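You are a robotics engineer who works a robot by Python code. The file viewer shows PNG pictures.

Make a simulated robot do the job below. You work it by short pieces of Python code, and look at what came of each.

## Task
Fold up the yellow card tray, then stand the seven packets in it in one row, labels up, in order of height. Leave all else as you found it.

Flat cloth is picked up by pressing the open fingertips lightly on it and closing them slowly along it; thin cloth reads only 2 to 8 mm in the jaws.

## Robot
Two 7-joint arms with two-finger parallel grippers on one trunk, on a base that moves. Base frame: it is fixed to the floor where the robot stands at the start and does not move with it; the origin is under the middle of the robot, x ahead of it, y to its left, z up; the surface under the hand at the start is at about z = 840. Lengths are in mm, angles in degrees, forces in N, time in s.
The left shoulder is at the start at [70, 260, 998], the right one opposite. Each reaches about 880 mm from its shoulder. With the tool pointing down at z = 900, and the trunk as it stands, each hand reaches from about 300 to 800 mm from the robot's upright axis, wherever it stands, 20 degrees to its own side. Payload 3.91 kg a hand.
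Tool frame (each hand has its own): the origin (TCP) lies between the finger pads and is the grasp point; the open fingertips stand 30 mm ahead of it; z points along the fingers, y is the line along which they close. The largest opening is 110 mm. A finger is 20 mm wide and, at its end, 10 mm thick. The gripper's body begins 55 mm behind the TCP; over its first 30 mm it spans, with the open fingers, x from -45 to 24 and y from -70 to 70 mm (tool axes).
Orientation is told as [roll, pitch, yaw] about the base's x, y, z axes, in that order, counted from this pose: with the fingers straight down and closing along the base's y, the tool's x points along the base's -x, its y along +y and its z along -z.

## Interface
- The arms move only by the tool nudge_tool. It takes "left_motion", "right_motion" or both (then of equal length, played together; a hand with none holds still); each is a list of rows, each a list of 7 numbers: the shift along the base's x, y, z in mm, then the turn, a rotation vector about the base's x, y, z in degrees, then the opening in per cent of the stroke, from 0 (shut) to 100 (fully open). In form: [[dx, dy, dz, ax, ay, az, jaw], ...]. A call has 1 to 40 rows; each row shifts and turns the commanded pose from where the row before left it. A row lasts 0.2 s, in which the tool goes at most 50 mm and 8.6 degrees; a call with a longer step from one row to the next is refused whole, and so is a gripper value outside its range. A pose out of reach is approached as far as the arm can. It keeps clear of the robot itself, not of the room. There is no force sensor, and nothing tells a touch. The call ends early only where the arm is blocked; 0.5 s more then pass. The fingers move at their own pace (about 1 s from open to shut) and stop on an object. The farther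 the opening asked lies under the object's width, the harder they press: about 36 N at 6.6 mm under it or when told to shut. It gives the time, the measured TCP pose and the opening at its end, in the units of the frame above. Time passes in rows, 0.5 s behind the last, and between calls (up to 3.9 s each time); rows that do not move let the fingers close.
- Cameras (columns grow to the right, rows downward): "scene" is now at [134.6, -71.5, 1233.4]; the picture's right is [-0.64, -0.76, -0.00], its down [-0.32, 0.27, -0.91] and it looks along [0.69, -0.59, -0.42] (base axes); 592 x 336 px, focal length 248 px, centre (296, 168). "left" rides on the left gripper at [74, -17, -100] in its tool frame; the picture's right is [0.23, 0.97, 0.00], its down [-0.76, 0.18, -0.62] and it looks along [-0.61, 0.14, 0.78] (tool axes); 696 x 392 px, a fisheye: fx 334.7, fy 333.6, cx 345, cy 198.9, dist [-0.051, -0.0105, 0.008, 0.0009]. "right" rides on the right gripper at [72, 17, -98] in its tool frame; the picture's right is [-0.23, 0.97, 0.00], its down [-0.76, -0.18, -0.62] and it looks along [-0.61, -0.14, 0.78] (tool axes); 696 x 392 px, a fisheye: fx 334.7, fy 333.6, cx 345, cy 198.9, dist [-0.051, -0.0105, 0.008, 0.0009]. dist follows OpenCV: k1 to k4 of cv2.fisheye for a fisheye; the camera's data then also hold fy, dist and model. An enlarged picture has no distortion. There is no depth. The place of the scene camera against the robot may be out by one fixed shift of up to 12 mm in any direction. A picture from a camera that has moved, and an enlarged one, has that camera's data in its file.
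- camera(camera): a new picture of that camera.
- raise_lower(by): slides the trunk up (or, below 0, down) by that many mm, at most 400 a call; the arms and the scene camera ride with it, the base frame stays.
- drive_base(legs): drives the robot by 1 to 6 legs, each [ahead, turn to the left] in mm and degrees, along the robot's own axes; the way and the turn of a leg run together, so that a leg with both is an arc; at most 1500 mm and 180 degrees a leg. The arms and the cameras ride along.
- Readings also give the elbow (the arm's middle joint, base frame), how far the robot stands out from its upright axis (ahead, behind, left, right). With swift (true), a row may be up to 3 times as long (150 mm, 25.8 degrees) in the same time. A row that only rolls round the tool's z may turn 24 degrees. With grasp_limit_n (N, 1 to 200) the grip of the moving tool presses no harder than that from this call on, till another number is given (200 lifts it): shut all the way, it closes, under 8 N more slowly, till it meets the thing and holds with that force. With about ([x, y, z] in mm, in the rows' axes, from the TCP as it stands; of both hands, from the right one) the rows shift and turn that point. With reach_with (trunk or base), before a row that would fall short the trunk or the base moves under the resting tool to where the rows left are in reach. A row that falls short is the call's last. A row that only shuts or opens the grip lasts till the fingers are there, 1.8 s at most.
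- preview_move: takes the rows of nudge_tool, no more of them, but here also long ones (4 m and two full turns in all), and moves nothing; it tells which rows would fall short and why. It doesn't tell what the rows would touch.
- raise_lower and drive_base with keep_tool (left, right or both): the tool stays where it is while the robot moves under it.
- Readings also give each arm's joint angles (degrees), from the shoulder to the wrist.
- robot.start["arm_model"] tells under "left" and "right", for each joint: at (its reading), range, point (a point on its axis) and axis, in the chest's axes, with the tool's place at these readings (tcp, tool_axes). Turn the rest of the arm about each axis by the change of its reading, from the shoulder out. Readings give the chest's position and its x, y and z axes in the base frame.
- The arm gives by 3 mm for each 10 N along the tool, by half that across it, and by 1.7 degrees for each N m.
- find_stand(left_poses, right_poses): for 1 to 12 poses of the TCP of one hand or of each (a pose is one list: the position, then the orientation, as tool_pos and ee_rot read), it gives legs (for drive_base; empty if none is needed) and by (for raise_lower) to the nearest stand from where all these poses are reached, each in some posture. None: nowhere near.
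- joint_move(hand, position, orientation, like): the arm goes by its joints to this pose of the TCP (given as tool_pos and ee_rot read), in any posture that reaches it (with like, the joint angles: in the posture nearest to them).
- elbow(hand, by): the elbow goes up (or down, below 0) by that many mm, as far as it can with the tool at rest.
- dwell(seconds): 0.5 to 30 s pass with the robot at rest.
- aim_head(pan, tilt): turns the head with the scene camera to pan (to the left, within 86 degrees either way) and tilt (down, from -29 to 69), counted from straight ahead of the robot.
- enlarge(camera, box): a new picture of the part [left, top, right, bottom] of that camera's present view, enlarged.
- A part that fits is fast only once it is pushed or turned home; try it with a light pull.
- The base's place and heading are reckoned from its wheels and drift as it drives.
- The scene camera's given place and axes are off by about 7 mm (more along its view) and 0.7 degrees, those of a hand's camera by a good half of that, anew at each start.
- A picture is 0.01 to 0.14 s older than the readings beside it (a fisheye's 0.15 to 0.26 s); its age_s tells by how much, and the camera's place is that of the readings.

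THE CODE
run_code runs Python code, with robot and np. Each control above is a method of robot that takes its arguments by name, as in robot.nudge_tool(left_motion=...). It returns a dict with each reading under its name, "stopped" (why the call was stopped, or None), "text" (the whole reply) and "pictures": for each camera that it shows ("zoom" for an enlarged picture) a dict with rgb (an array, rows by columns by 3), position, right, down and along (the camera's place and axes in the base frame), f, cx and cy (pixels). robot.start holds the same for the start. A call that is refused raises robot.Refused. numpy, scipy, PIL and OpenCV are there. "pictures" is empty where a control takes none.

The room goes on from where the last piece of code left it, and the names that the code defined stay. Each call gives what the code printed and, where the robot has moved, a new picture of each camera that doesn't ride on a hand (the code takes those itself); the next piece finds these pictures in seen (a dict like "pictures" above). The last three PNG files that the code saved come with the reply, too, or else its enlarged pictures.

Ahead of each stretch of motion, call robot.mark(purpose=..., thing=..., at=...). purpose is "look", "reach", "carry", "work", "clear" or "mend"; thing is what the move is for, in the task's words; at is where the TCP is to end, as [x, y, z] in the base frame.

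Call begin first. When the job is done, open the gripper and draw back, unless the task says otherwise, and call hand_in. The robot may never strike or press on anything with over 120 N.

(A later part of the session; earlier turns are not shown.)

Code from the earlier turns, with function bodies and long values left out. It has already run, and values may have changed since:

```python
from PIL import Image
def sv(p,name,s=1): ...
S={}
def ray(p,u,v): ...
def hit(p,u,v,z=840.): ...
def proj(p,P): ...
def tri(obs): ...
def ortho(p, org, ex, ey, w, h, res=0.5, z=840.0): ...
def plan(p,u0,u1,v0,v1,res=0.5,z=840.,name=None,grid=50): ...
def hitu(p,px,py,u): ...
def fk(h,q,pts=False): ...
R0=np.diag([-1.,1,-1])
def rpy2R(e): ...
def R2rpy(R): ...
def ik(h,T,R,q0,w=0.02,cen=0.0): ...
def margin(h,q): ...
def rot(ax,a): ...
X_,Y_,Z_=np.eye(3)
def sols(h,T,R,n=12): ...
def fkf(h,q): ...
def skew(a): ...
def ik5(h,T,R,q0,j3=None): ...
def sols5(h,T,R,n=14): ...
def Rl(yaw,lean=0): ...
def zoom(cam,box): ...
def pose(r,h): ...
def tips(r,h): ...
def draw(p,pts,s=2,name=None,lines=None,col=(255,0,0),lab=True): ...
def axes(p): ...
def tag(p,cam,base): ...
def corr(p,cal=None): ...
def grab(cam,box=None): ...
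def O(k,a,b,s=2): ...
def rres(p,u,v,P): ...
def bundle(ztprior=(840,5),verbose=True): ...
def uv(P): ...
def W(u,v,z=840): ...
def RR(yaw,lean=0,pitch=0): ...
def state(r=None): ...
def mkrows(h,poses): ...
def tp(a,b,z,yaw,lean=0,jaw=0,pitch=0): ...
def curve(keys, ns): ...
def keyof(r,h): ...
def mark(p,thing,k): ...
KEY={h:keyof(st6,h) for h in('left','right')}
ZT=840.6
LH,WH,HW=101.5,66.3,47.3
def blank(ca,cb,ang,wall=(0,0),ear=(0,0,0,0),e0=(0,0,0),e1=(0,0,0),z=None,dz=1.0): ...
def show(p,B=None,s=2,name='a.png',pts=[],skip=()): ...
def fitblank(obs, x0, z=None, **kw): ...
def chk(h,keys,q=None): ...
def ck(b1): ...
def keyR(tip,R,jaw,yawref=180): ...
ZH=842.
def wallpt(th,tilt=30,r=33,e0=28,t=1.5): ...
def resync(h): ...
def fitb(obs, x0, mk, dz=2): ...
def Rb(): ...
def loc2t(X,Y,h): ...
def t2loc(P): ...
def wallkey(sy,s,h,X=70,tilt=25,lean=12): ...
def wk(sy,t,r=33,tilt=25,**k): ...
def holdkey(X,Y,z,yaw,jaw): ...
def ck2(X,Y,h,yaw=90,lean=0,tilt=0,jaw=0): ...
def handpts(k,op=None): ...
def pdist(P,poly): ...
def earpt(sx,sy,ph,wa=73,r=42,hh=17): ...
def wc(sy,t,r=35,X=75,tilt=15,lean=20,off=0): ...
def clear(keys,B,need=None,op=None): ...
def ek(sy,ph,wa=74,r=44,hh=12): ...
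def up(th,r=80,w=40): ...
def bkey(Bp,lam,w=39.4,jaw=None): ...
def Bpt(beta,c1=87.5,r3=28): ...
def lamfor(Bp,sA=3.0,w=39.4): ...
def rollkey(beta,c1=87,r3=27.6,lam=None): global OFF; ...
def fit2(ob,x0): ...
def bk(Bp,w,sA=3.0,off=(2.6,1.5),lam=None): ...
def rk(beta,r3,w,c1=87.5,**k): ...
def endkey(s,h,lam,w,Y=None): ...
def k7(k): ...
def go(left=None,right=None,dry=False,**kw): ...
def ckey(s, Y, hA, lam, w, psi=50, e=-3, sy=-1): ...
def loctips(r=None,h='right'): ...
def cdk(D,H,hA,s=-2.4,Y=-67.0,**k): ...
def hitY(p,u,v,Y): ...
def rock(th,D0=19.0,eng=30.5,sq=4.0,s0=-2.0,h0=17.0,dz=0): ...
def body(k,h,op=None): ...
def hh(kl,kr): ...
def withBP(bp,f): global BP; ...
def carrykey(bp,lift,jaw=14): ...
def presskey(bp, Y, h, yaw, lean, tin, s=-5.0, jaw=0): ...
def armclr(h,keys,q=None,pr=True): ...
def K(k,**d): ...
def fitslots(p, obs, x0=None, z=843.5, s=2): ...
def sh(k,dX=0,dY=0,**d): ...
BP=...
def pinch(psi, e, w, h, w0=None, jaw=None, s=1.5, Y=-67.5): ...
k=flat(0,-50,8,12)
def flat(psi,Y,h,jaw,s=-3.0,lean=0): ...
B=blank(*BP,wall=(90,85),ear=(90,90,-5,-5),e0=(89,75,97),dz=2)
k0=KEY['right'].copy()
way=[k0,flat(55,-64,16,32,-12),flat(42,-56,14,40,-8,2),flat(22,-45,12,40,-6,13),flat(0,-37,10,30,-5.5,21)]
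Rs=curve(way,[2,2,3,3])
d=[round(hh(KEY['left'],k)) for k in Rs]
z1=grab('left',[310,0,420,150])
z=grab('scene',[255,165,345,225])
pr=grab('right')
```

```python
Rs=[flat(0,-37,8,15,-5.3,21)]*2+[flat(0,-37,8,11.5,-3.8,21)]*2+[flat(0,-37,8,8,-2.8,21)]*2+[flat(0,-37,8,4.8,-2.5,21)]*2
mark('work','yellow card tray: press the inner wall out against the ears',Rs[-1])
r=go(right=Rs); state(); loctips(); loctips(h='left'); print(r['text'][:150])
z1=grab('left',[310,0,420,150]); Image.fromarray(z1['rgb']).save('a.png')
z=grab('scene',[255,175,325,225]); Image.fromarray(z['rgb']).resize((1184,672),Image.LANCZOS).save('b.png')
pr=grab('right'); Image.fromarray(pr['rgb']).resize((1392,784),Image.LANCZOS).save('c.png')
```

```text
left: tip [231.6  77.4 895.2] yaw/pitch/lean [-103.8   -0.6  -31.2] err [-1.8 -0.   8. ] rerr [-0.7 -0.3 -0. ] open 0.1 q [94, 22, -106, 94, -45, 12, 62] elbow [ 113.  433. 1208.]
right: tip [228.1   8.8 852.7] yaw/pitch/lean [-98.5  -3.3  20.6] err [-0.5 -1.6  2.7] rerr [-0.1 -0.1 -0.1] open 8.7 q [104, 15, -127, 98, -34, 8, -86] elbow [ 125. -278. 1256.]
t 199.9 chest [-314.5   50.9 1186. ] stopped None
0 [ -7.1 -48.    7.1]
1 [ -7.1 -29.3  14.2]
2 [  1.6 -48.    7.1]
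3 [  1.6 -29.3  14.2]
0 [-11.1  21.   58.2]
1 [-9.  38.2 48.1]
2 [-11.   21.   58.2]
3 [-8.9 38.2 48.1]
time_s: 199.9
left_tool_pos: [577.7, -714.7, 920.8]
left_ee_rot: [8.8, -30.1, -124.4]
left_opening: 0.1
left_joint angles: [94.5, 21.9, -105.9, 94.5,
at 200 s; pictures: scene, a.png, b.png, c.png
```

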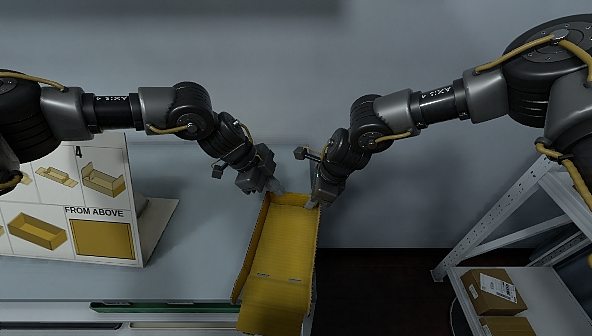

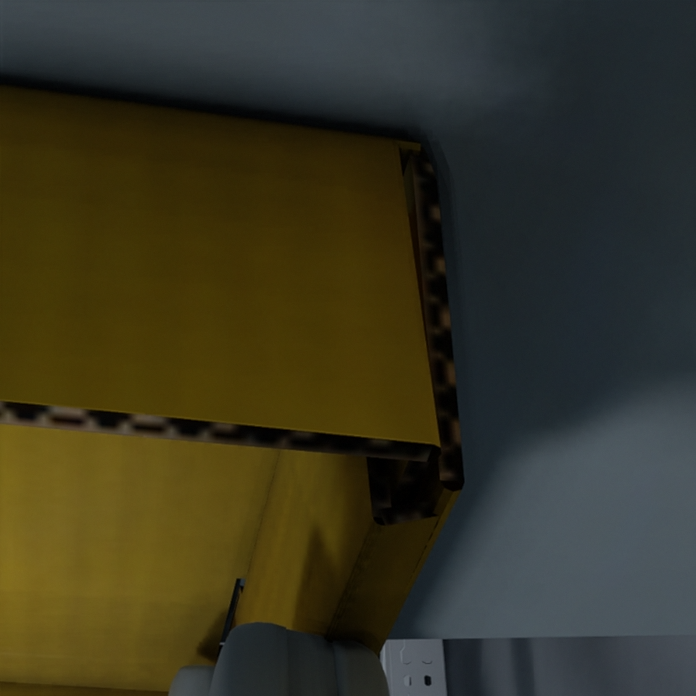

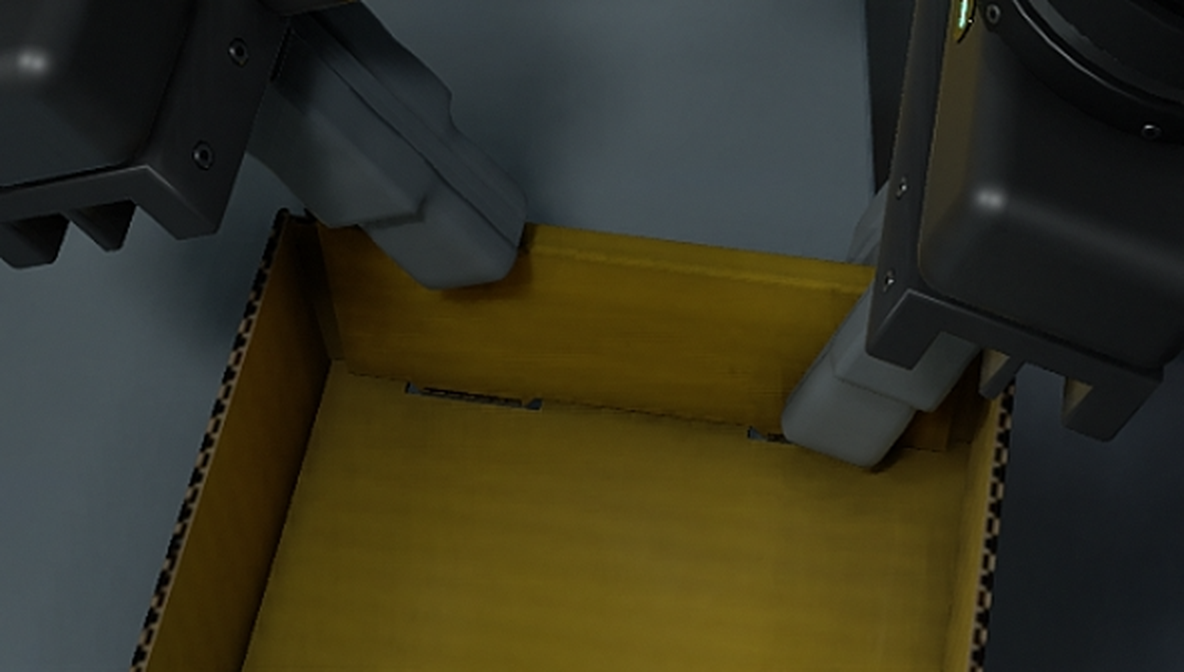

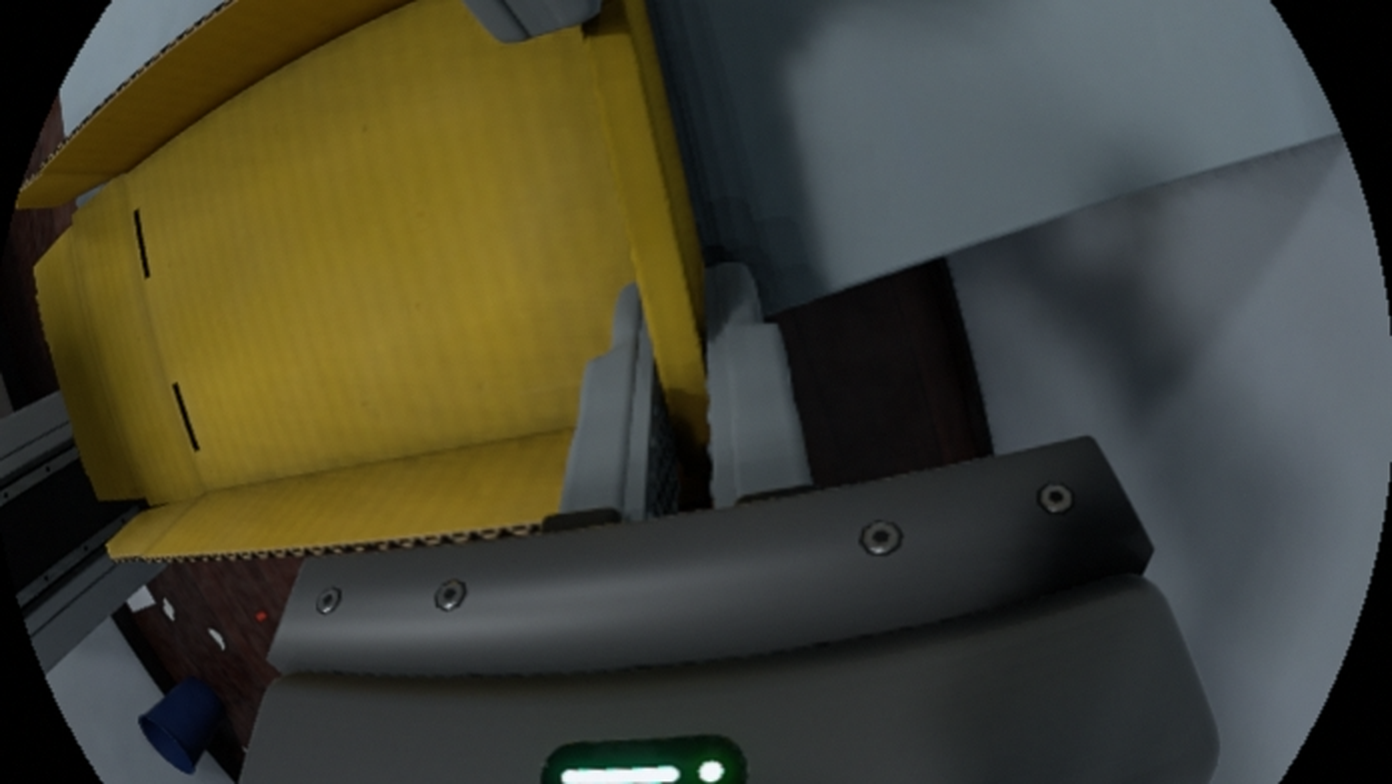

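```python
kl=KEY['left'].copy()
Rs=[flat(0,-37,8,7.9,-2.3,21)]*2+[flat(0,-37,h,7.9,-2.3,21) for h in(6.5,5,4,4)]
Ls=[kl,kl]+[K(kl,dz=-d) for d in(1,2,3,3)]
mark('work','yellow card tray: press the top of the inner wall down',Ls[-1])
r=go(left=Ls,right=Rs); state(); loctips(); loctips(h='left'); print(r['text'][:150])
z1=grab('left',[310,0,420,150]); Image.fromarray(z1['rgb']).save('a.png')
z=grab('scene',[255,175,325,225]); Image.fromarray(z['rgb']).resize((1184,672),Image.LANCZOS).save('b.png')
```

```text
left: tip [233.2  78.2 895.5] yaw/pitch/lean [-104.    -0.8  -31.4] err [-0.4  0.9 11.3] rerr [-0.9 -0.6 -0.1] open 0.1 q [94, 22, -106, 94, -45, 12, 62] elbow [ 115.  430. 1206.]
right: tip [229.9  10.2 852. ] yaw/pitch/lean [-98.5  -3.5  20.6] err [ 0.9 -0.1  6. ] rerr [-0.1 -0.3 -0.2] open 9.1 q [103, 15, -127, 98, -34, 7, -86] elbow [ 129. -276. 1253.]
t 201.3 chest [-314.9   51.6 1186. ] stopped None
0 [ -5.8 -46.4   6.4]
1 [ -5.7 -27.7  13.5]
2 [  3.3 -46.4   6.4]
3 [  3.4 -27.7  13.6]
0 [-9.7 22.1 58.5]
1 [-7.5 39.3 48.5]
2 [-9.6 22.1 58.5]
3 [-7.4 39.3 48.5]
time_s: 201.3
left_tool_pos: [579.4, -714.3, 921.1]
left_ee_rot: [9.2, -30.2, -124.7]
left_opening: 0.1
left_joint angles: [94.3, 21.9, -105.9, 94.3,
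at 202 s; pictures: scene, a.png, b.png
```

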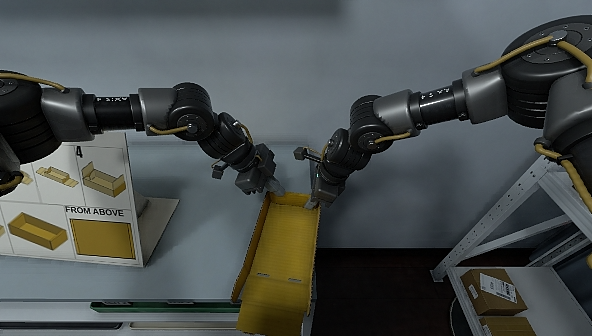

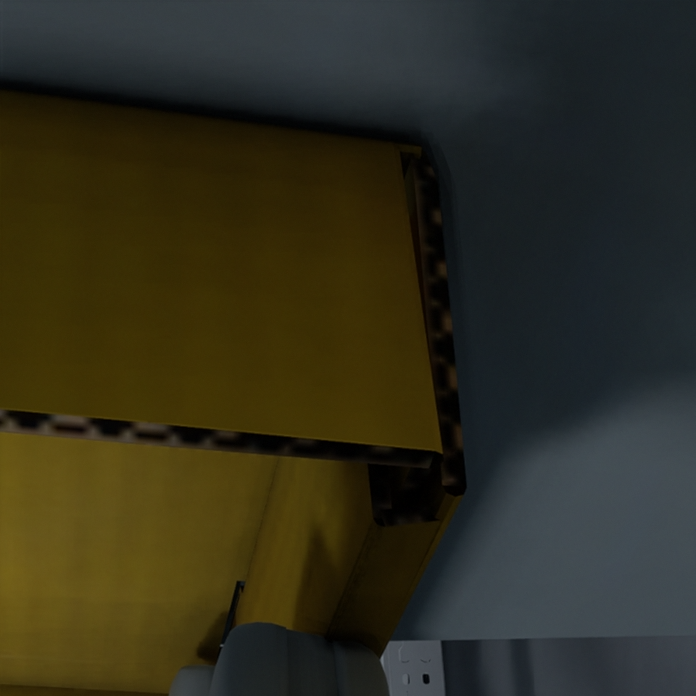

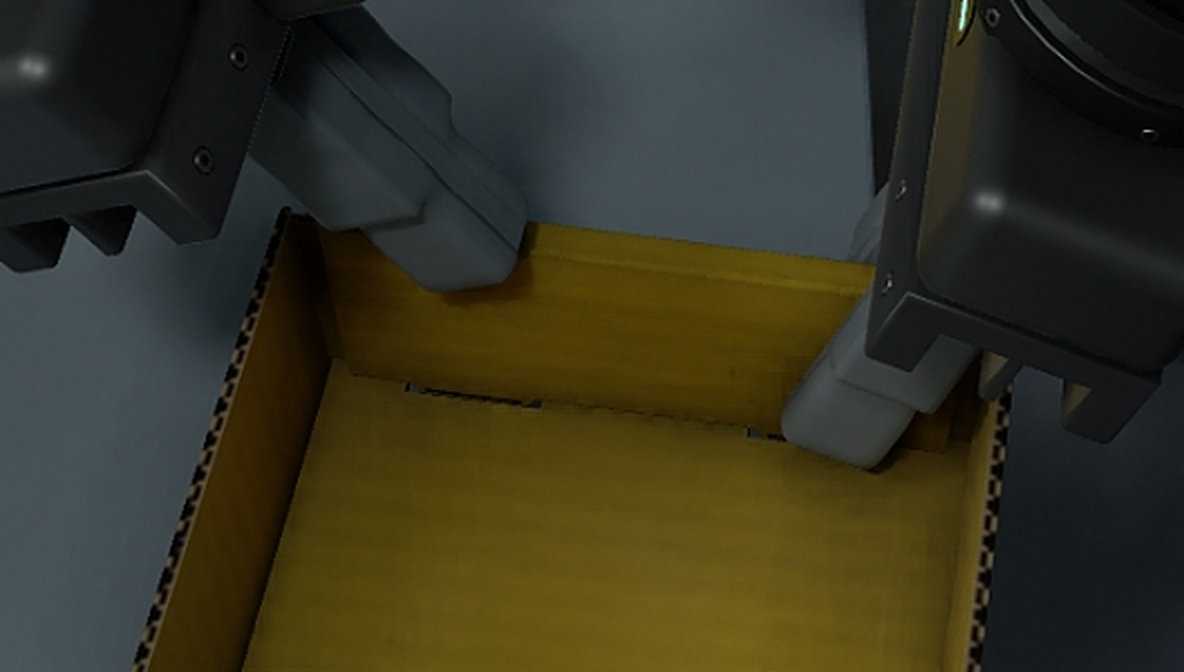

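```python
Rs=[flat(0,-37,5,16,-3.5,21),flat(0,-37,7,16,-3.5,21)]
mark('work','yellow card tray: check that the tabs hold',Rs[-1])
r=go(right=Rs); state(); loctips(); loctips(h='left'); print(r['text'][:150])
z1=grab('left',[310,0,420,150]); Image.fromarray(z1['rgb']).save('a.png')
z=grab('scene',[255,175,325,225]); Image.fromarray(z['rgb']).resize((1184,672),Image.LANCZOS).save('b.png')
```

```text
left: tip [233.1  76.4 894.3] yaw/pitch/lean [-103.9   -0.7  -31.3] err [-0.4 -1.  10.1] rerr [-0.7 -0.4 -0.1] open 0.1 q [94, 22, -106, 94, -45, 12, 62] elbow [ 115.  431. 1204.]
right: tip [229.1   7.8 849.5] yaw/pitch/lean [-98.7  -3.3  20.6] err [ 1.5 -2.6  0.5] rerr [-0.2  0.  -0.3] open 15.9 q [103, 15, -127, 98, -34, 8, -86] elbow [ 129. -277. 1254.]
t 203.1 chest [-316.6   50.6 1185.1] stopped None
0 [ -9.6 -48.8   3.9]
1 [ -9.5 -30.1  11. ]
2 [  6.3 -48.8   3.9]
3 [  6.4 -30.1  11. ]
0 [-9.5 20.3 57.3]
1 [-7.3 37.5 47.2]
2 [-9.4 20.3 57.3]
3 [-7.2 37.5 47.2]
time_s: 203.1
left_tool_pos: [578.8, -716.1, 919.9]
left_ee_rot: [8.9, -30.1, -124.5]
left_opening: 0.1
left_joint angles: [94.3, 21.9, -105.9, 94.4,
at 203 s; pictures: scene, a.png, b.png
```

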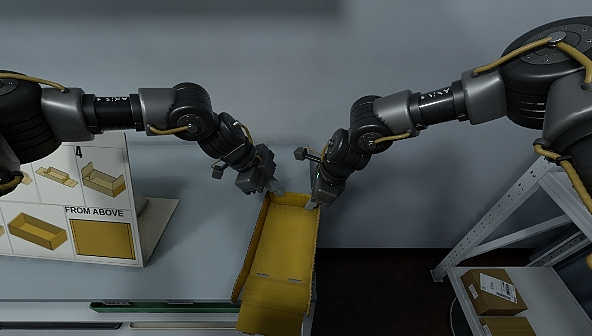

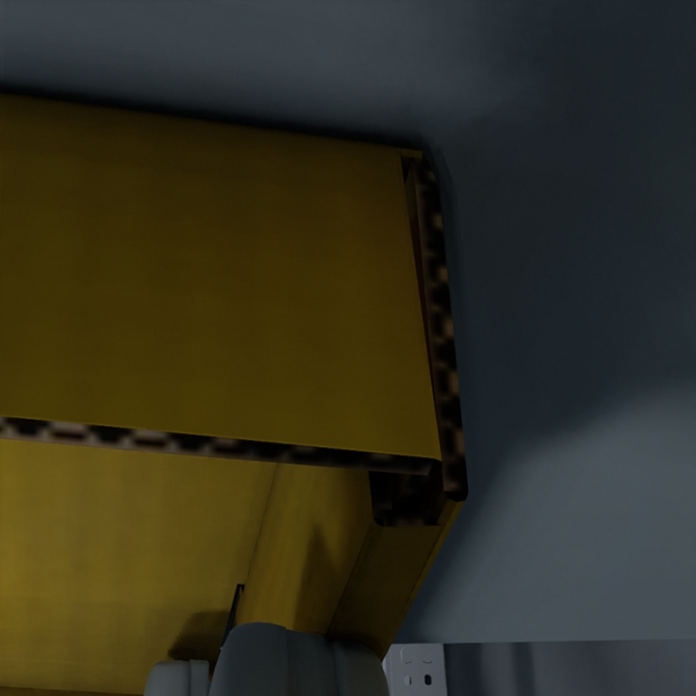

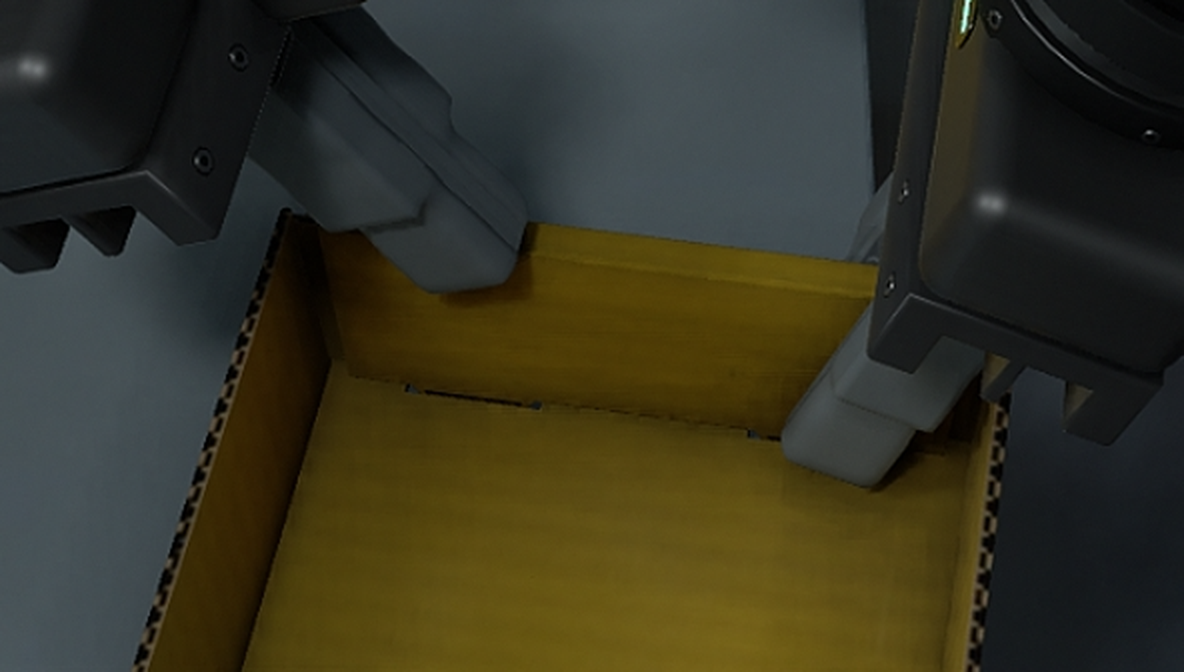

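```python
kl=KEY['left'].copy()
Ls=[K(kl,dz=5),K(kl,dz=11),K(kl,dz=24,db=3)]
Rs=[flat(0,-37,9,16,-4,21)]*3
mark('clear','yellow card tray',Ls[-1])
r=go(left=Ls,right=Rs); state(); loctips(); loctips(h='left'); print(r['text'][:150])
z1=grab('left',[310,0,420,150]); Image.fromarray(z1['rgb']).save('a.png')
z=grab('scene',[255,175,325,225]); Image.fromarray(z['rgb']).resize((1184,672),Image.LANCZOS).save('b.png')
```

```text
left: tip [232.9  81.8 906.4] yaw/pitch/lean [-103.7   -0.1  -30.6] err [-0.3  1.1 -1.6] rerr [-0.   0.3 -0.2] open 0.1 q [96, 22, -105, 95, -47, 13, 63] elbow [ 112.  433. 1216.]
right: tip [227.8   9.5 851.4] yaw/pitch/lean [-98.7  -3.2  20.6] err [ 0.7 -1.   0.4] rerr [-0.2  0.1 -0.2] open 15.9 q [104, 15, -127, 98, -35, 7, -86] elbow [ 125. -277. 1255.]
t 205.0 chest [-314.4   49.6 1184.8] stopped None
0 [-11.1 -47.3   5.8]
1 [-11.1 -28.6  12.9]
2 [  4.8 -47.4   5.8]
3 [  4.8 -28.7  12.9]
0 [-10.5  25.6  69.3]
1 [-8.4 42.8 59.4]
2 [-10.4  25.5  69.3]
3 [-8.3 42.8 59.4]
time_s: 205.0
left_tool_pos: [580.5, -711.3, 932.2]
left_ee_rot: [8.0, -29.6, -124.2]
left_opening: 0.1
left_joint angles: [95.8, 22.2, -105.1, 95.1,
at 205 s; pictures: scene, a.png, b.png
```

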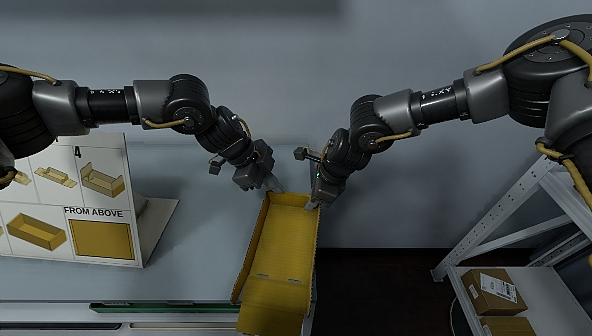

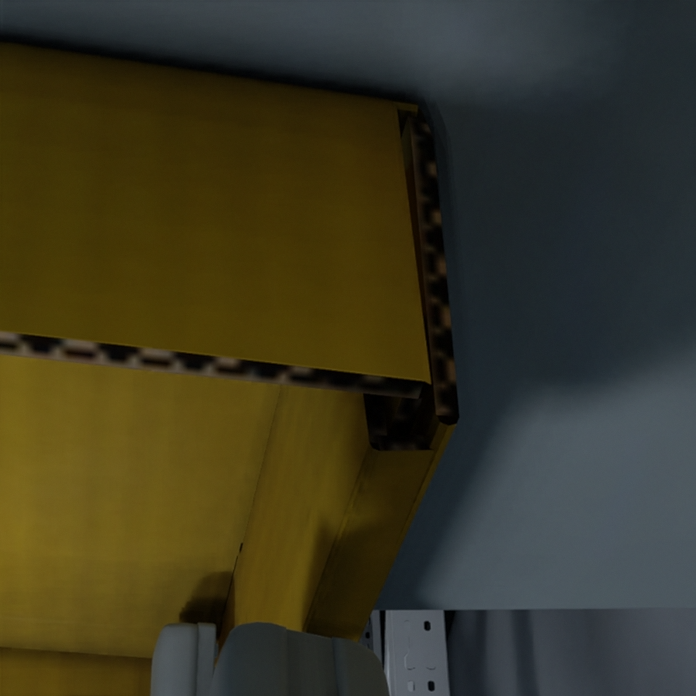

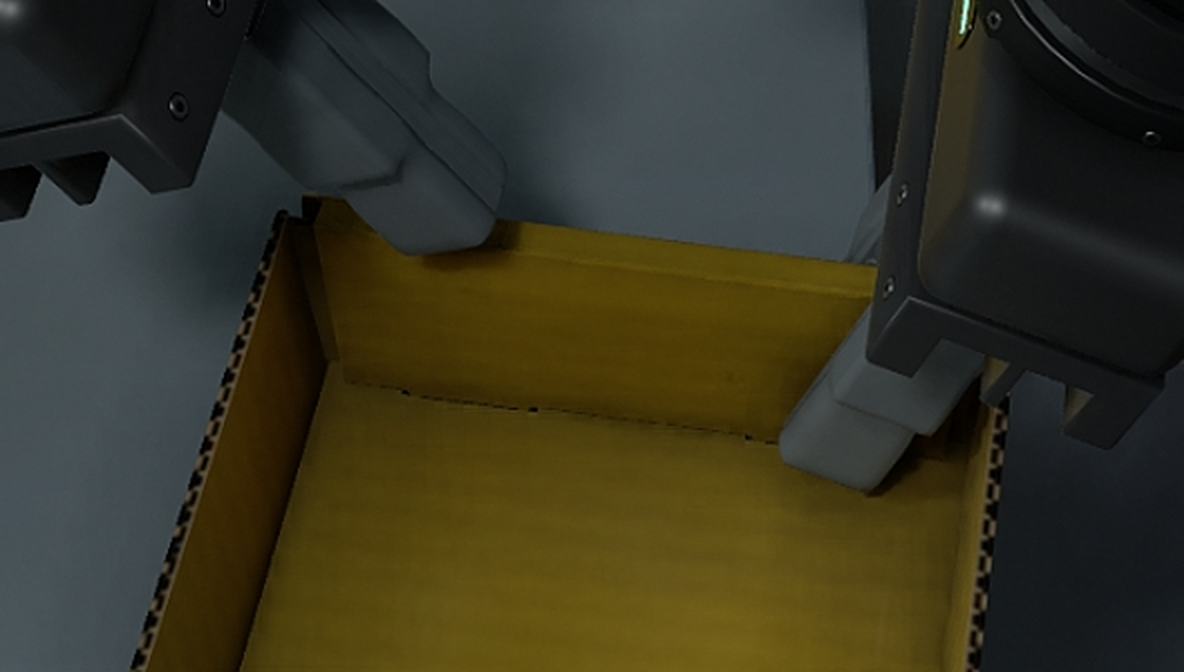

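```python
print(LH,WH,HW,ZH,ZT)
z=grab('scene',[215,175,385,336]); S['z62']=z; Image.fromarray(z['rgb']).resize((1184,672),Image.LANCZOS).save('a.png')
def ekey(s,h,lam,w,Y,yaw):
    a=np.radians(lam); c=np.array([LH+s,Y,h])+w/2*np.array([-np.cos(a),0,np.sin(a)])
    return keyR(loc2t(*c),Rb()@rot(X_,lam)@rot(Z_,yaw)@R0,w/1.1,yaw+BP[2])
for ang in(10,20,30):
  for yaw in(0,180):
    t=np.radians(ang); bp=[170-101.5*np.sin(t),15+101.5*np.cos(t),ang]; print(np.round(bp),yaw)
    def f():
        ks=[ck2(60,-66,12,90,20),ekey(110,-52,60,40,-35,yaw),ekey(80,-52,90,40,-35,yaw),ekey(30,20,90,50,-35,yaw),ekey(3,22,45,55,-35,yaw),ekey(2,12,0,15,-35,yaw)]
        chk('right',ks)
    withBP(bp,f)
```

```text
101.5 66.3 47.3 842.0 840.6
[152. 115.  10.] 0
  r [98, 44, 854, 99, 20, 0, 3] q [92, 16, -105, 116, -56, -4, 88] e 0.0 m 28.0 elbow [ 132. -282. 1190.] wrist [ 111.  -30. 1061.]
  r [153, -90, 807, 5, 60, 36, 9] q [58, 48, -80, 94, -44, 30, 124] e 0.0 m 40.0 elbow [  -1. -467. 1042.] wrist [ 186. -277.  917.]
  r [149, -70, 810, 0, 90, 36, 10] q [44, 41, -72, 75, -39, 59, 114] e 0.0 m 45.0 elbow [ -18. -430.  971.] wrist [ 188. -286.  810.]
  r [141, -21, 887, 0, 90, 45, 10] q [43, 42, -64, 93, -34, 46, 128] e 0.0 m 44.0 elbow [ -25. -440.  975.] wrist [ 179. -237.  887.]
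  r [133, 25, 883, 7, 45, 50, 7] q [76, 35, -87, 112, -48, 7, 154] e 0.0 m 18.0 elbow [  78. -399. 1107.] wrist [ 160. -128. 1039.]
  r [135, 14, 854, 10, 0, 14, 0] q [103, 3, -116, 106, -62, 5, -178] e 0.0 m -6.0 elbow [ 132. -197. 1256.] wrist [ 135.   14. 1074.]
[152. 115.  10.] 180
  r [98, 44, 854, 99, 20, 0, 3] q [92, 16, -105, 116, -56, -4, 88] e 0.0 m 28.0 elbow [ 132. -282. 1190.] wrist [ 111.  -30. 1061.]
  r [153, -90, 807, 185, 60, 36, 9] q [58, 48, -80, 94, -44, 30, -56] e 0.0 m 40.0 elbow [  -1. -467. 1042.] wrist [ 186. -277.  917.]
  r [149, -70, 810, 180, 90, 36, 10] q [44, 41, -72, 75, -39, 59, -66] e 0.0 m 45.0 elbow [ -18. -430.  971.] wrist [ 188. -286.  810.]
  r [141, -21, 887, 180, 90, 45, 10] q [43, 42, -64, 93, -34, 46, -52] e 0.0 m 50.0 elbow [ -25. -440.  975.] wrist [ 179. -237.  887.]
  r [133, 25, 883, 187, 45, 50, 7] q [76, 35, -87, 112, -48, 7, -26] e 0.0 m 32.0 elbow [  78. -399. 1107.] wrist [ 160. -128. 1039.]
  r [135, 14, 854, 190, 0, 14, 0] q [103, 3, -116, 106, -62, 5, 2] e 0.0 m 22.0 elbow [ 132. -197. 1256.] wrist [ 135.   14. 1074.]
[135. 110.  20.] 0
  r [94, 31, 854, 109, 19, 0, 7] q [92, 18, -105, 115, -57, 1, 77] e 0.0 m 27.0 elbow [ 130. -291. 1191.] wrist [ 120.  -39. 1061.]
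  r [171, -91, 807, 10, 58, 36, 17] q [68, 41, -91, 81, -49, 43, 115] e 0.0 m 35.0 elbow [  45. -429. 1067.] wrist [ 237. -270.  917.]
  r [164, -72, 810, 0, 90, 36, 20] q [57, 33, -91, 60, -42, 76, 107] e 0.0 m 39.0 elbow [  43. -385. 1004.] wrist [ 240. -279.  810.]
  r [147, -25, 887, 0, 90, 45, 20] q [54, 38, -75, 82, -40, 59, 122] e 0.0 m 44.0 elbow [  22. -416. 1006.] wrist [ 223. -232.  887.]
  r [131, 18, 883, 14, 43, 50, 14] q [79, 34, -91, 106, -50, 17, 145] e 0.0 m 27.0 elbow [  88. -388. 1123.] wrist [ 185. -128. 1039.]
  r [135, 8, 854, 20, 0, 14, 0] q [103, 4, -116, 107, -62, 5, 172] e 0.0 m -0.0 elbow [ 132. -203. 1256.] wrist [ 135.    8. 1074.]
[135. 110.  20.] 180
  r [94, 31, 854, 109, 19, 0, 7] q [92, 18, -105, 115, -57, 1, 77] e 0.0 m 27.0 elbow [ 130. -291. 1191.] wrist [ 120.  -39. 1061.]
  r [171, -91, 807, 190, 58, 36, 17] q [68, 41, -91, 81, -49, 43, -65] e 0.0 m 35.0 elbow [  45. -429. 1067.] wrist [ 237. -270.  917.]
  r [164, -72, 810, 180, 90, 36, 20] q [57, 33, -91, 60, -42, 76, -73] e 0.0 m 39.0 elbow [  43. -385. 1004.] wrist [ 240. -279.  810.]
  r [147, -25, 887, 180, 90, 45, 20] q [54, 38, -75, 82, -40, 59, -58] e 0.0 m 44.0 elbow [  22. -416. 1006.] wrist [ 223. -232.  887.]
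  r [131, 18, 883, 194, 43, 50, 14] q [79, 34, -91, 106, -50, 17, -35] e 0.0 m 34.0 elbow [  88. -388. 1123.] wrist [ 185. -128. 1039.]
  r [135, 8, 854, 200, 0, 14, 0] q [103, 4, -116, 107, -62, 5, -8] e 0.0 m 22.0 elbow [ 132. -203. 1256.] wrist [ 135.    8. 1074.]
[119. 103.  30.] 0
  r [92, 18, 854, 118, 17, 0, 10] q [93, 19, -106, 114, -57, 5, 65] e 0.0 m 27.0 elbow [ 128. -297. 1195.] wrist [ 130.  -47. 1061.]
  r [190, -89, 807, 16, 56, 36, 26] q [76, 30, -105, 65, -54, 57, 103] e 0.0 m 30.0 elbow [  91. -370. 1093.] wrist [ 285. -254.  917.]
  r [180, -72, 810, 0, 90, 36, 30] q [63, 26, -111, 49, -4, 91, 136] e 0.0 m 24.0 elbow [  70. -345. 1014.] wrist [ 290. -262.  810.]
  r [155, -28, 887, 0, 90, 45, 30] q [65, 31, -91, 69, -45, 74, 114] e 0.0 m 39.0 elbow [  70. -374. 1042.] wrist [ 265. -219.  887.]
  r [131, 12, 883, 22, 41, 50, 21] q [83, 30, -95, 100, -52, 26, 135] e 0.0 m 32.0 elbow [ 100. -370. 1141.] wrist [ 209. -123. 1039.]
  r [137, 2, 854, 30, 0, 14, 0] q [103, 5, -116, 107, -62, 5, 162] e 0.0 m 10.0 elbow [ 132. -208. 1256.] wrist [ 137.    2. 1074.]
[119. 103.  30.] 180
  r [92, 18, 854, 118, 17, 0, 10] q [93, 19, -106, 114, -57, 5, 65] e 0.0 m 27.0 elbow [ 128. -297. 1195.] wrist [ 130.  -47. 1061.]
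  r [190, -89, 807, 196, 56, 36, 26] q [76, 30, -105, 65, -54, 57, -77] e 0.0 m 30.0 elbow [  91. -370. 1093.] wrist [ 285. -254.  917.]
  r [180, -72, 810, 180, 90, 36, 30] q [63, 26, -111, 49, -4, 91, -44] e 0.0 m 24.0 elbow [  70. -345. 1014.] wrist [ 290. -262.  810.]
  r [155, -28, 887, 180, 90, 45, 30] q [65, 31, -91, 69, -45, 74, -66] e 0.0 m 39.0 elbow [  70. -374. 1042.] wrist [ 265. -219.  887.]
  r [131, 12, 883, 202, 41, 50, 21] q [83, 30, -95, 100, -52, 26, -45] e 0.0 m 32.0 elbow [ 100. -370. 1141.] wrist [ 209. -123. 1039.]
  r [137, 2, 854, 210, 0, 14, 0] q [103, 5, -116, 107, -62, 5, -18] e 0.0 m 22.0 elbow [ 132. -208. 1256.] wrist [ 137.    2. 1074.]
at 205 s; pictures: a.png
```

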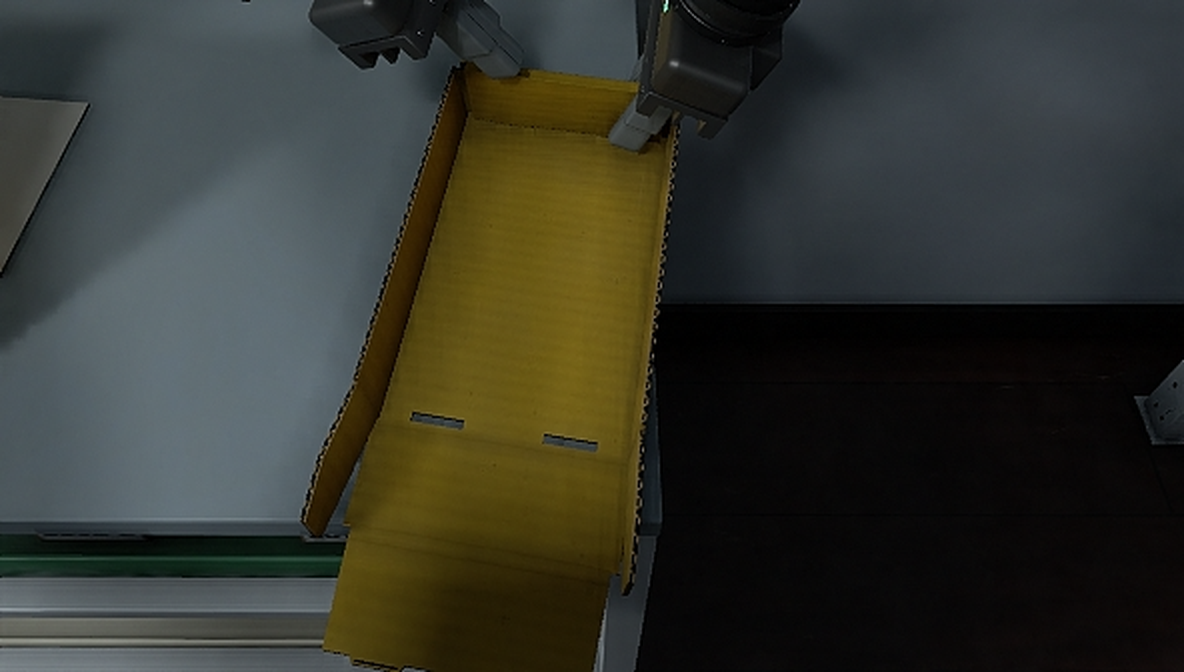

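```python
bp=fitslots(S['z62'],[(411,416,-96,48.5),(464,425,-96,21),(543,438,-96,-21),(597,447,-96,-48.5),(472,120,93.7,60.7)])
t=np.radians(25); BPb=[165-101.5*np.sin(t),15+101.5*np.cos(t),25.]
kr=KEY['right'].copy(); kl=KEY['left'].copy()
rup=flat(0,-58,64,26,-3,21)
BP=[bp[0],bp[1],bp[2]-180]
B=blank(*BP,wall=(85,86),ear=(-7,-7,90,90),e1=(90,85,92),dz=2)
show(S['z62'],B,2,'a.png')
gl=holdkey(-30,67.5,843,270,30); print(gl,BPb)
rwait=np.array([150,-150,935,115,20,51,8.])
Rs=curve([kr,rup,np.array([200,-110,935,205,20,35,0]),rwait],[3,7,12])
Ls=[kl]*2+curve([kl,np.array([205,75,925,232,-20,10,0]),K(gl,z=912,db=2),gl],[5,11,4])
print([round(hh(a,b)) for a,b in zip(Ls,Rs)]); clear(Ls,B); clear(Rs,B); chk('left',Ls[-1:]); chk('right',Rs[-1:])
withBP(BPb,lambda:(chk('left',[holdkey(-30,66.3,843,270,0),presskey(BPb,38,48,176,30,6,s=-8)]),armclr('left',[holdkey(-30,66.3,843,270,0)])))
go(left=Ls,right=Rs,dry=True)
```

```text
fit [136.9  63.6  81. ] res 0.7
[156.   -7.7 843.  171.    0.   30.    0. ] [np.float64(122.104246433319), np.float64(106.99024038421997), 25.0]
[37, 53, 60, 68, 78, 84, 98, 107, 94, 80, 71, 67, 60, 56, 45, 37, 37, 42, 47, 48, 44, 47]
end12:11 end12:11 end12:17 end11:23 end11:28 end11:33 end11:35 end11:37 end12:40 end11:42 end12:45 wall1:45 wall1:37 wall1:32 wall1:29 wall1:27 wall1:27 wall1:25 wall1:19 wall1:14 wall1:14 floor:0
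end10:6 end10:8 wall1:13 wall1:22 wall1:34 wall1:45 wall1:57 wall1:69 wall1:79 wall1:85 wall1:89 wall1:92 wall1:96 wall1:100 wall1:104 wall1:107 wall1:110 wall1:112 wall1:114 wall1:117 wall1:119 wall1:121
  l [156, -8, 843, 171, 0, 30, 0] q [99, -12, -114, 84, -65, 11, 3] e 0.0 m 11.0 elbow [ 115.  209. 1228.] wrist [ 156.   -8. 1063.]
  r [150, -150, 935, 115, 20, 51, 8] q [106, 43, -110, 113, -61, 22, 48] e 0.0 m 23.0 elbow [  50. -442. 1259.] wrist [ 181. -224. 1140.]
  l [170, 162, 843, 295, 0, 0, 0] q [101, 12, -118, 104, -63, 5, 115] e 0.0 m 21.0 elbow [ 123.  369. 1242.] wrist [ 170.  162. 1063.]
  l [188, 35, 895, 207, -19, 0, 24] q [98, 1, -113, 71, -59, 44, 8] e 0.0 m 24.0 elbow [ 129.  297. 1225.] wrist [ 277.  102. 1084.]
forearm axis to sheet, hand to sheet, ik err, margin: [(133, 124, np.float64(0.0), 21)]
left rows 27 max step 22.4 max turn 7.8
right rows 27 max step 23.3 max turn 7.8
every row is in reach
at 205 s; pictures: scene, a.png
```

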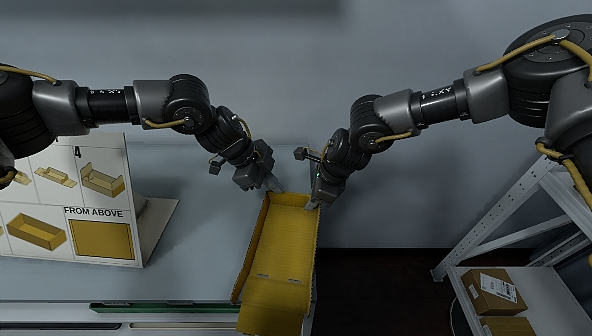

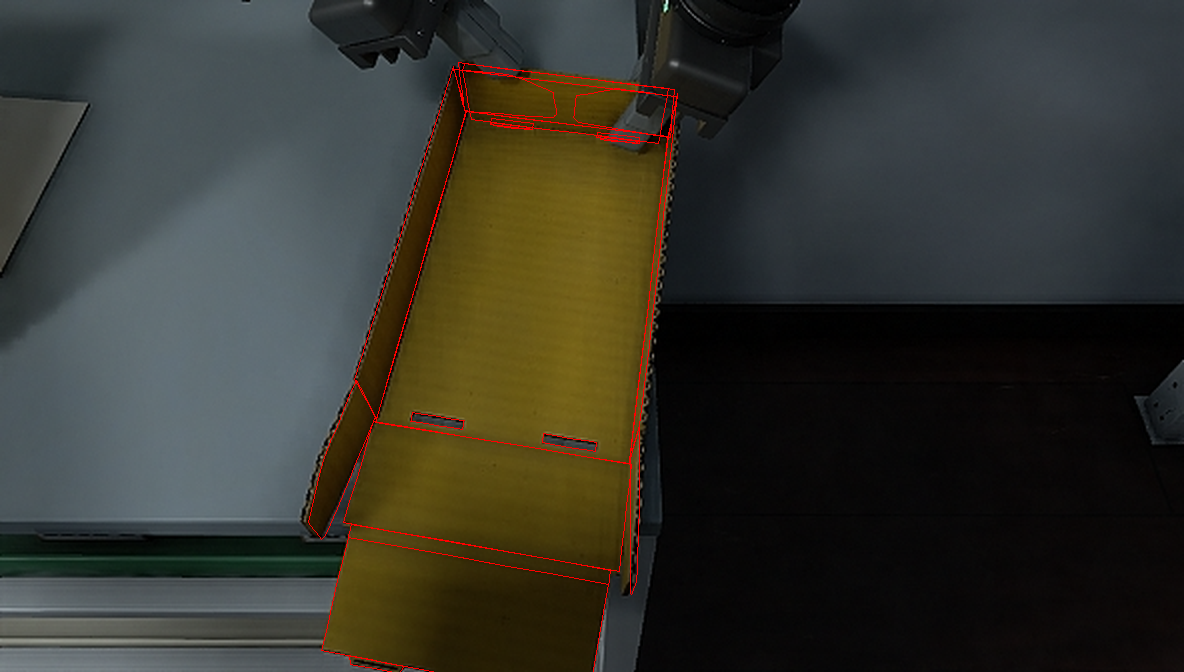

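```python
gl=holdkey(-30,68,844.5,270,30)
Ls=[kl]*2+curve([kl,np.array([205,75,925,232,-20,10,0]),K(gl,z=912,db=-2),gl],[5,11,4])
mark('reach','yellow card tray: long wall',Ls[-1])
r=go(left=Ls,right=Rs); state(); loctips(h='left')
pl=grab('left'); Image.fromarray(pl['rgb']).resize((1392,784),Image.LANCZOS).save('a.png')
```

```text
left: tip [155.4  -7.  843.1] yaw/pitch/lean [171.    0.4   0.3] err [-0.3  1.1 -1.4] rerr [ 0.3  0.4 -0. ] open 31.8 q [104, -14, -120, 86, -57, 16, 1] elbow [ 108.  195. 1251.]
right: tip [ 150.3 -151.2  936. ] yaw/pitch/lean [114.5   7.8  20.2] err [ 0.2 -1.3  1. ] rerr [ 0.1 -0.  -0.5] open 55.8 q [110, 43, -115, 114, -57, 23, 49] elbow [  45. -440. 1267.]
t 211.3 chest [-313.1   50.6 1179.6] stopped None
0 [-120.8   50.9    1.2]
1 [-140.8   50.9    1.1]
2 [-120.8   82.7    1.1]
3 [-140.8   82.7    1. ]
at 211 s; pictures: scene, a.png
```

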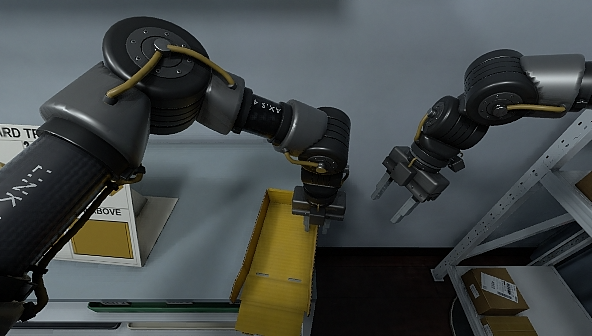

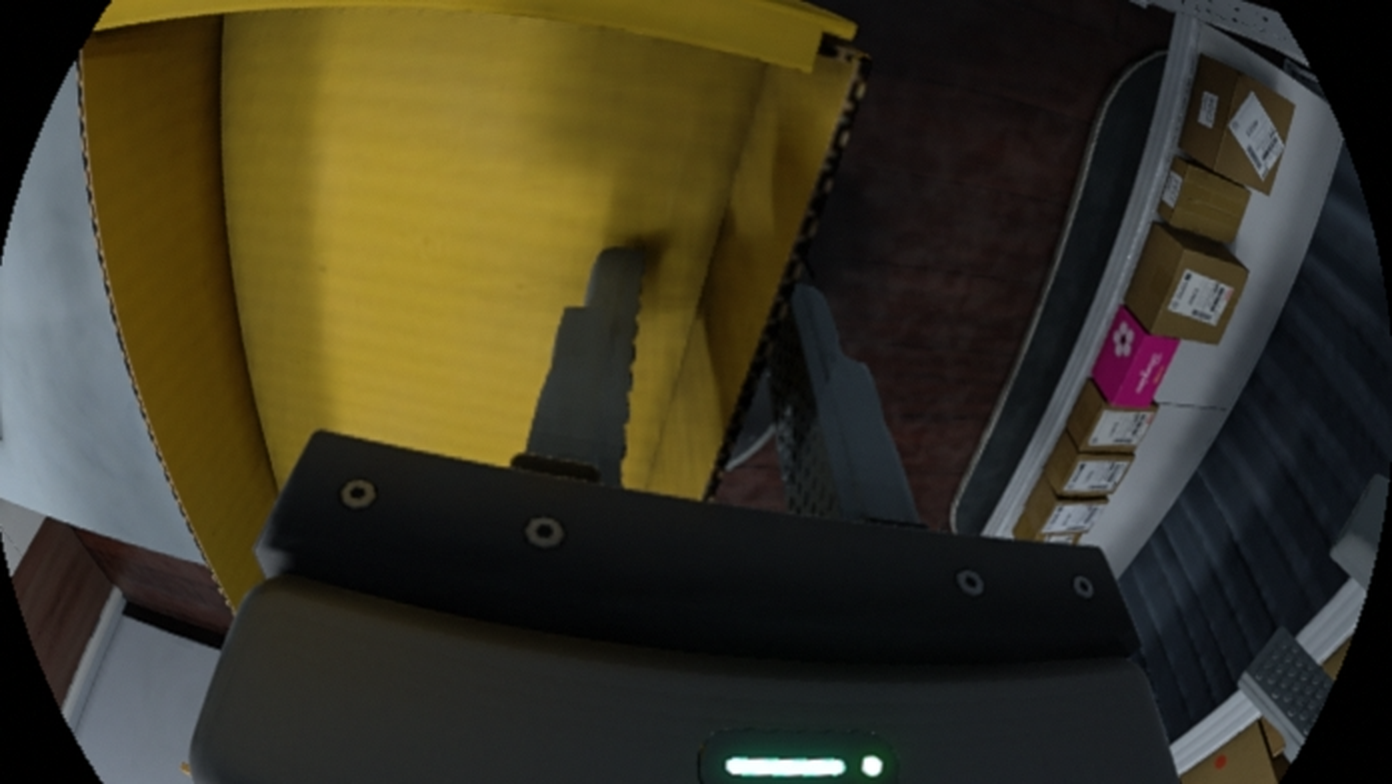

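```python
def hold(bp,z,tilt=1.5,X=-30,Y=66.3):
    def f():
        p=loc2t(X,Y,0); p[2]=z
        return keyR(p,Rb()@rot(Y_,tilt)@rot(Z_,270)@R0,0,270+BP[2])
    return withBP(bp,f)
BP1=list(BP)
n=17; x=np.linspace(0,1,n+1)[1:]; f=0.25*(1-np.cos(np.pi*x))/2+0.75*x
k0=hold(BP1,844.8,Y=67.3)
Ls=[k0,k0,k0]+[hold(np.array(BP1)+(np.array(BPb)-BP1)*u+np.array([0,12,0])*np.sin(np.pi*u),844.8+2.5*min(1,u*8,(1-u)*8),Y=67.3) for u in f]+[hold(BPb,840,Y=67.3),hold(BPb,837,Y=67.3)]
print(min(hh(k,KEY['right']) for k in Ls))
mark('carry','yellow card tray',Ls[-1])
r=go(left=Ls); state(); BP=list(BPb)
z=grab('scene',[210,185,410,300]); S['z63']=z
B=blank(*BP,wall=(85,88.5),ear=(-7,-7,90,90),e1=(90,85,92),dz=2)
show(z,None,2,'a.png'); show(z,B,2,'b.png')
```

```text
45.418266730380694
left: tip [171.  162.6 842.9] yaw/pitch/lean [-65.2   1.4  -0.9] err [0.6 0.1 5.9] rerr [-0.2  0.  -0.2] open 2.0 q [97, 15, -109, 102, -71, 5, 111] elbow [ 125.  387. 1212.]
right: tip [ 149.1 -152.1  938. ] yaw/pitch/lean [114.6   7.7  20.2] err [-1.  -2.2  3. ] rerr [ 0.2 -0.1 -0.5] open 55.8 q [112, 42, -116, 114, -56, 24, 49] elbow [  45. -440. 1272.]
t 216.1 chest [-315.3   51.2 1175. ] stopped None
at 216 s; pictures: scene, a.png, b.png
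```

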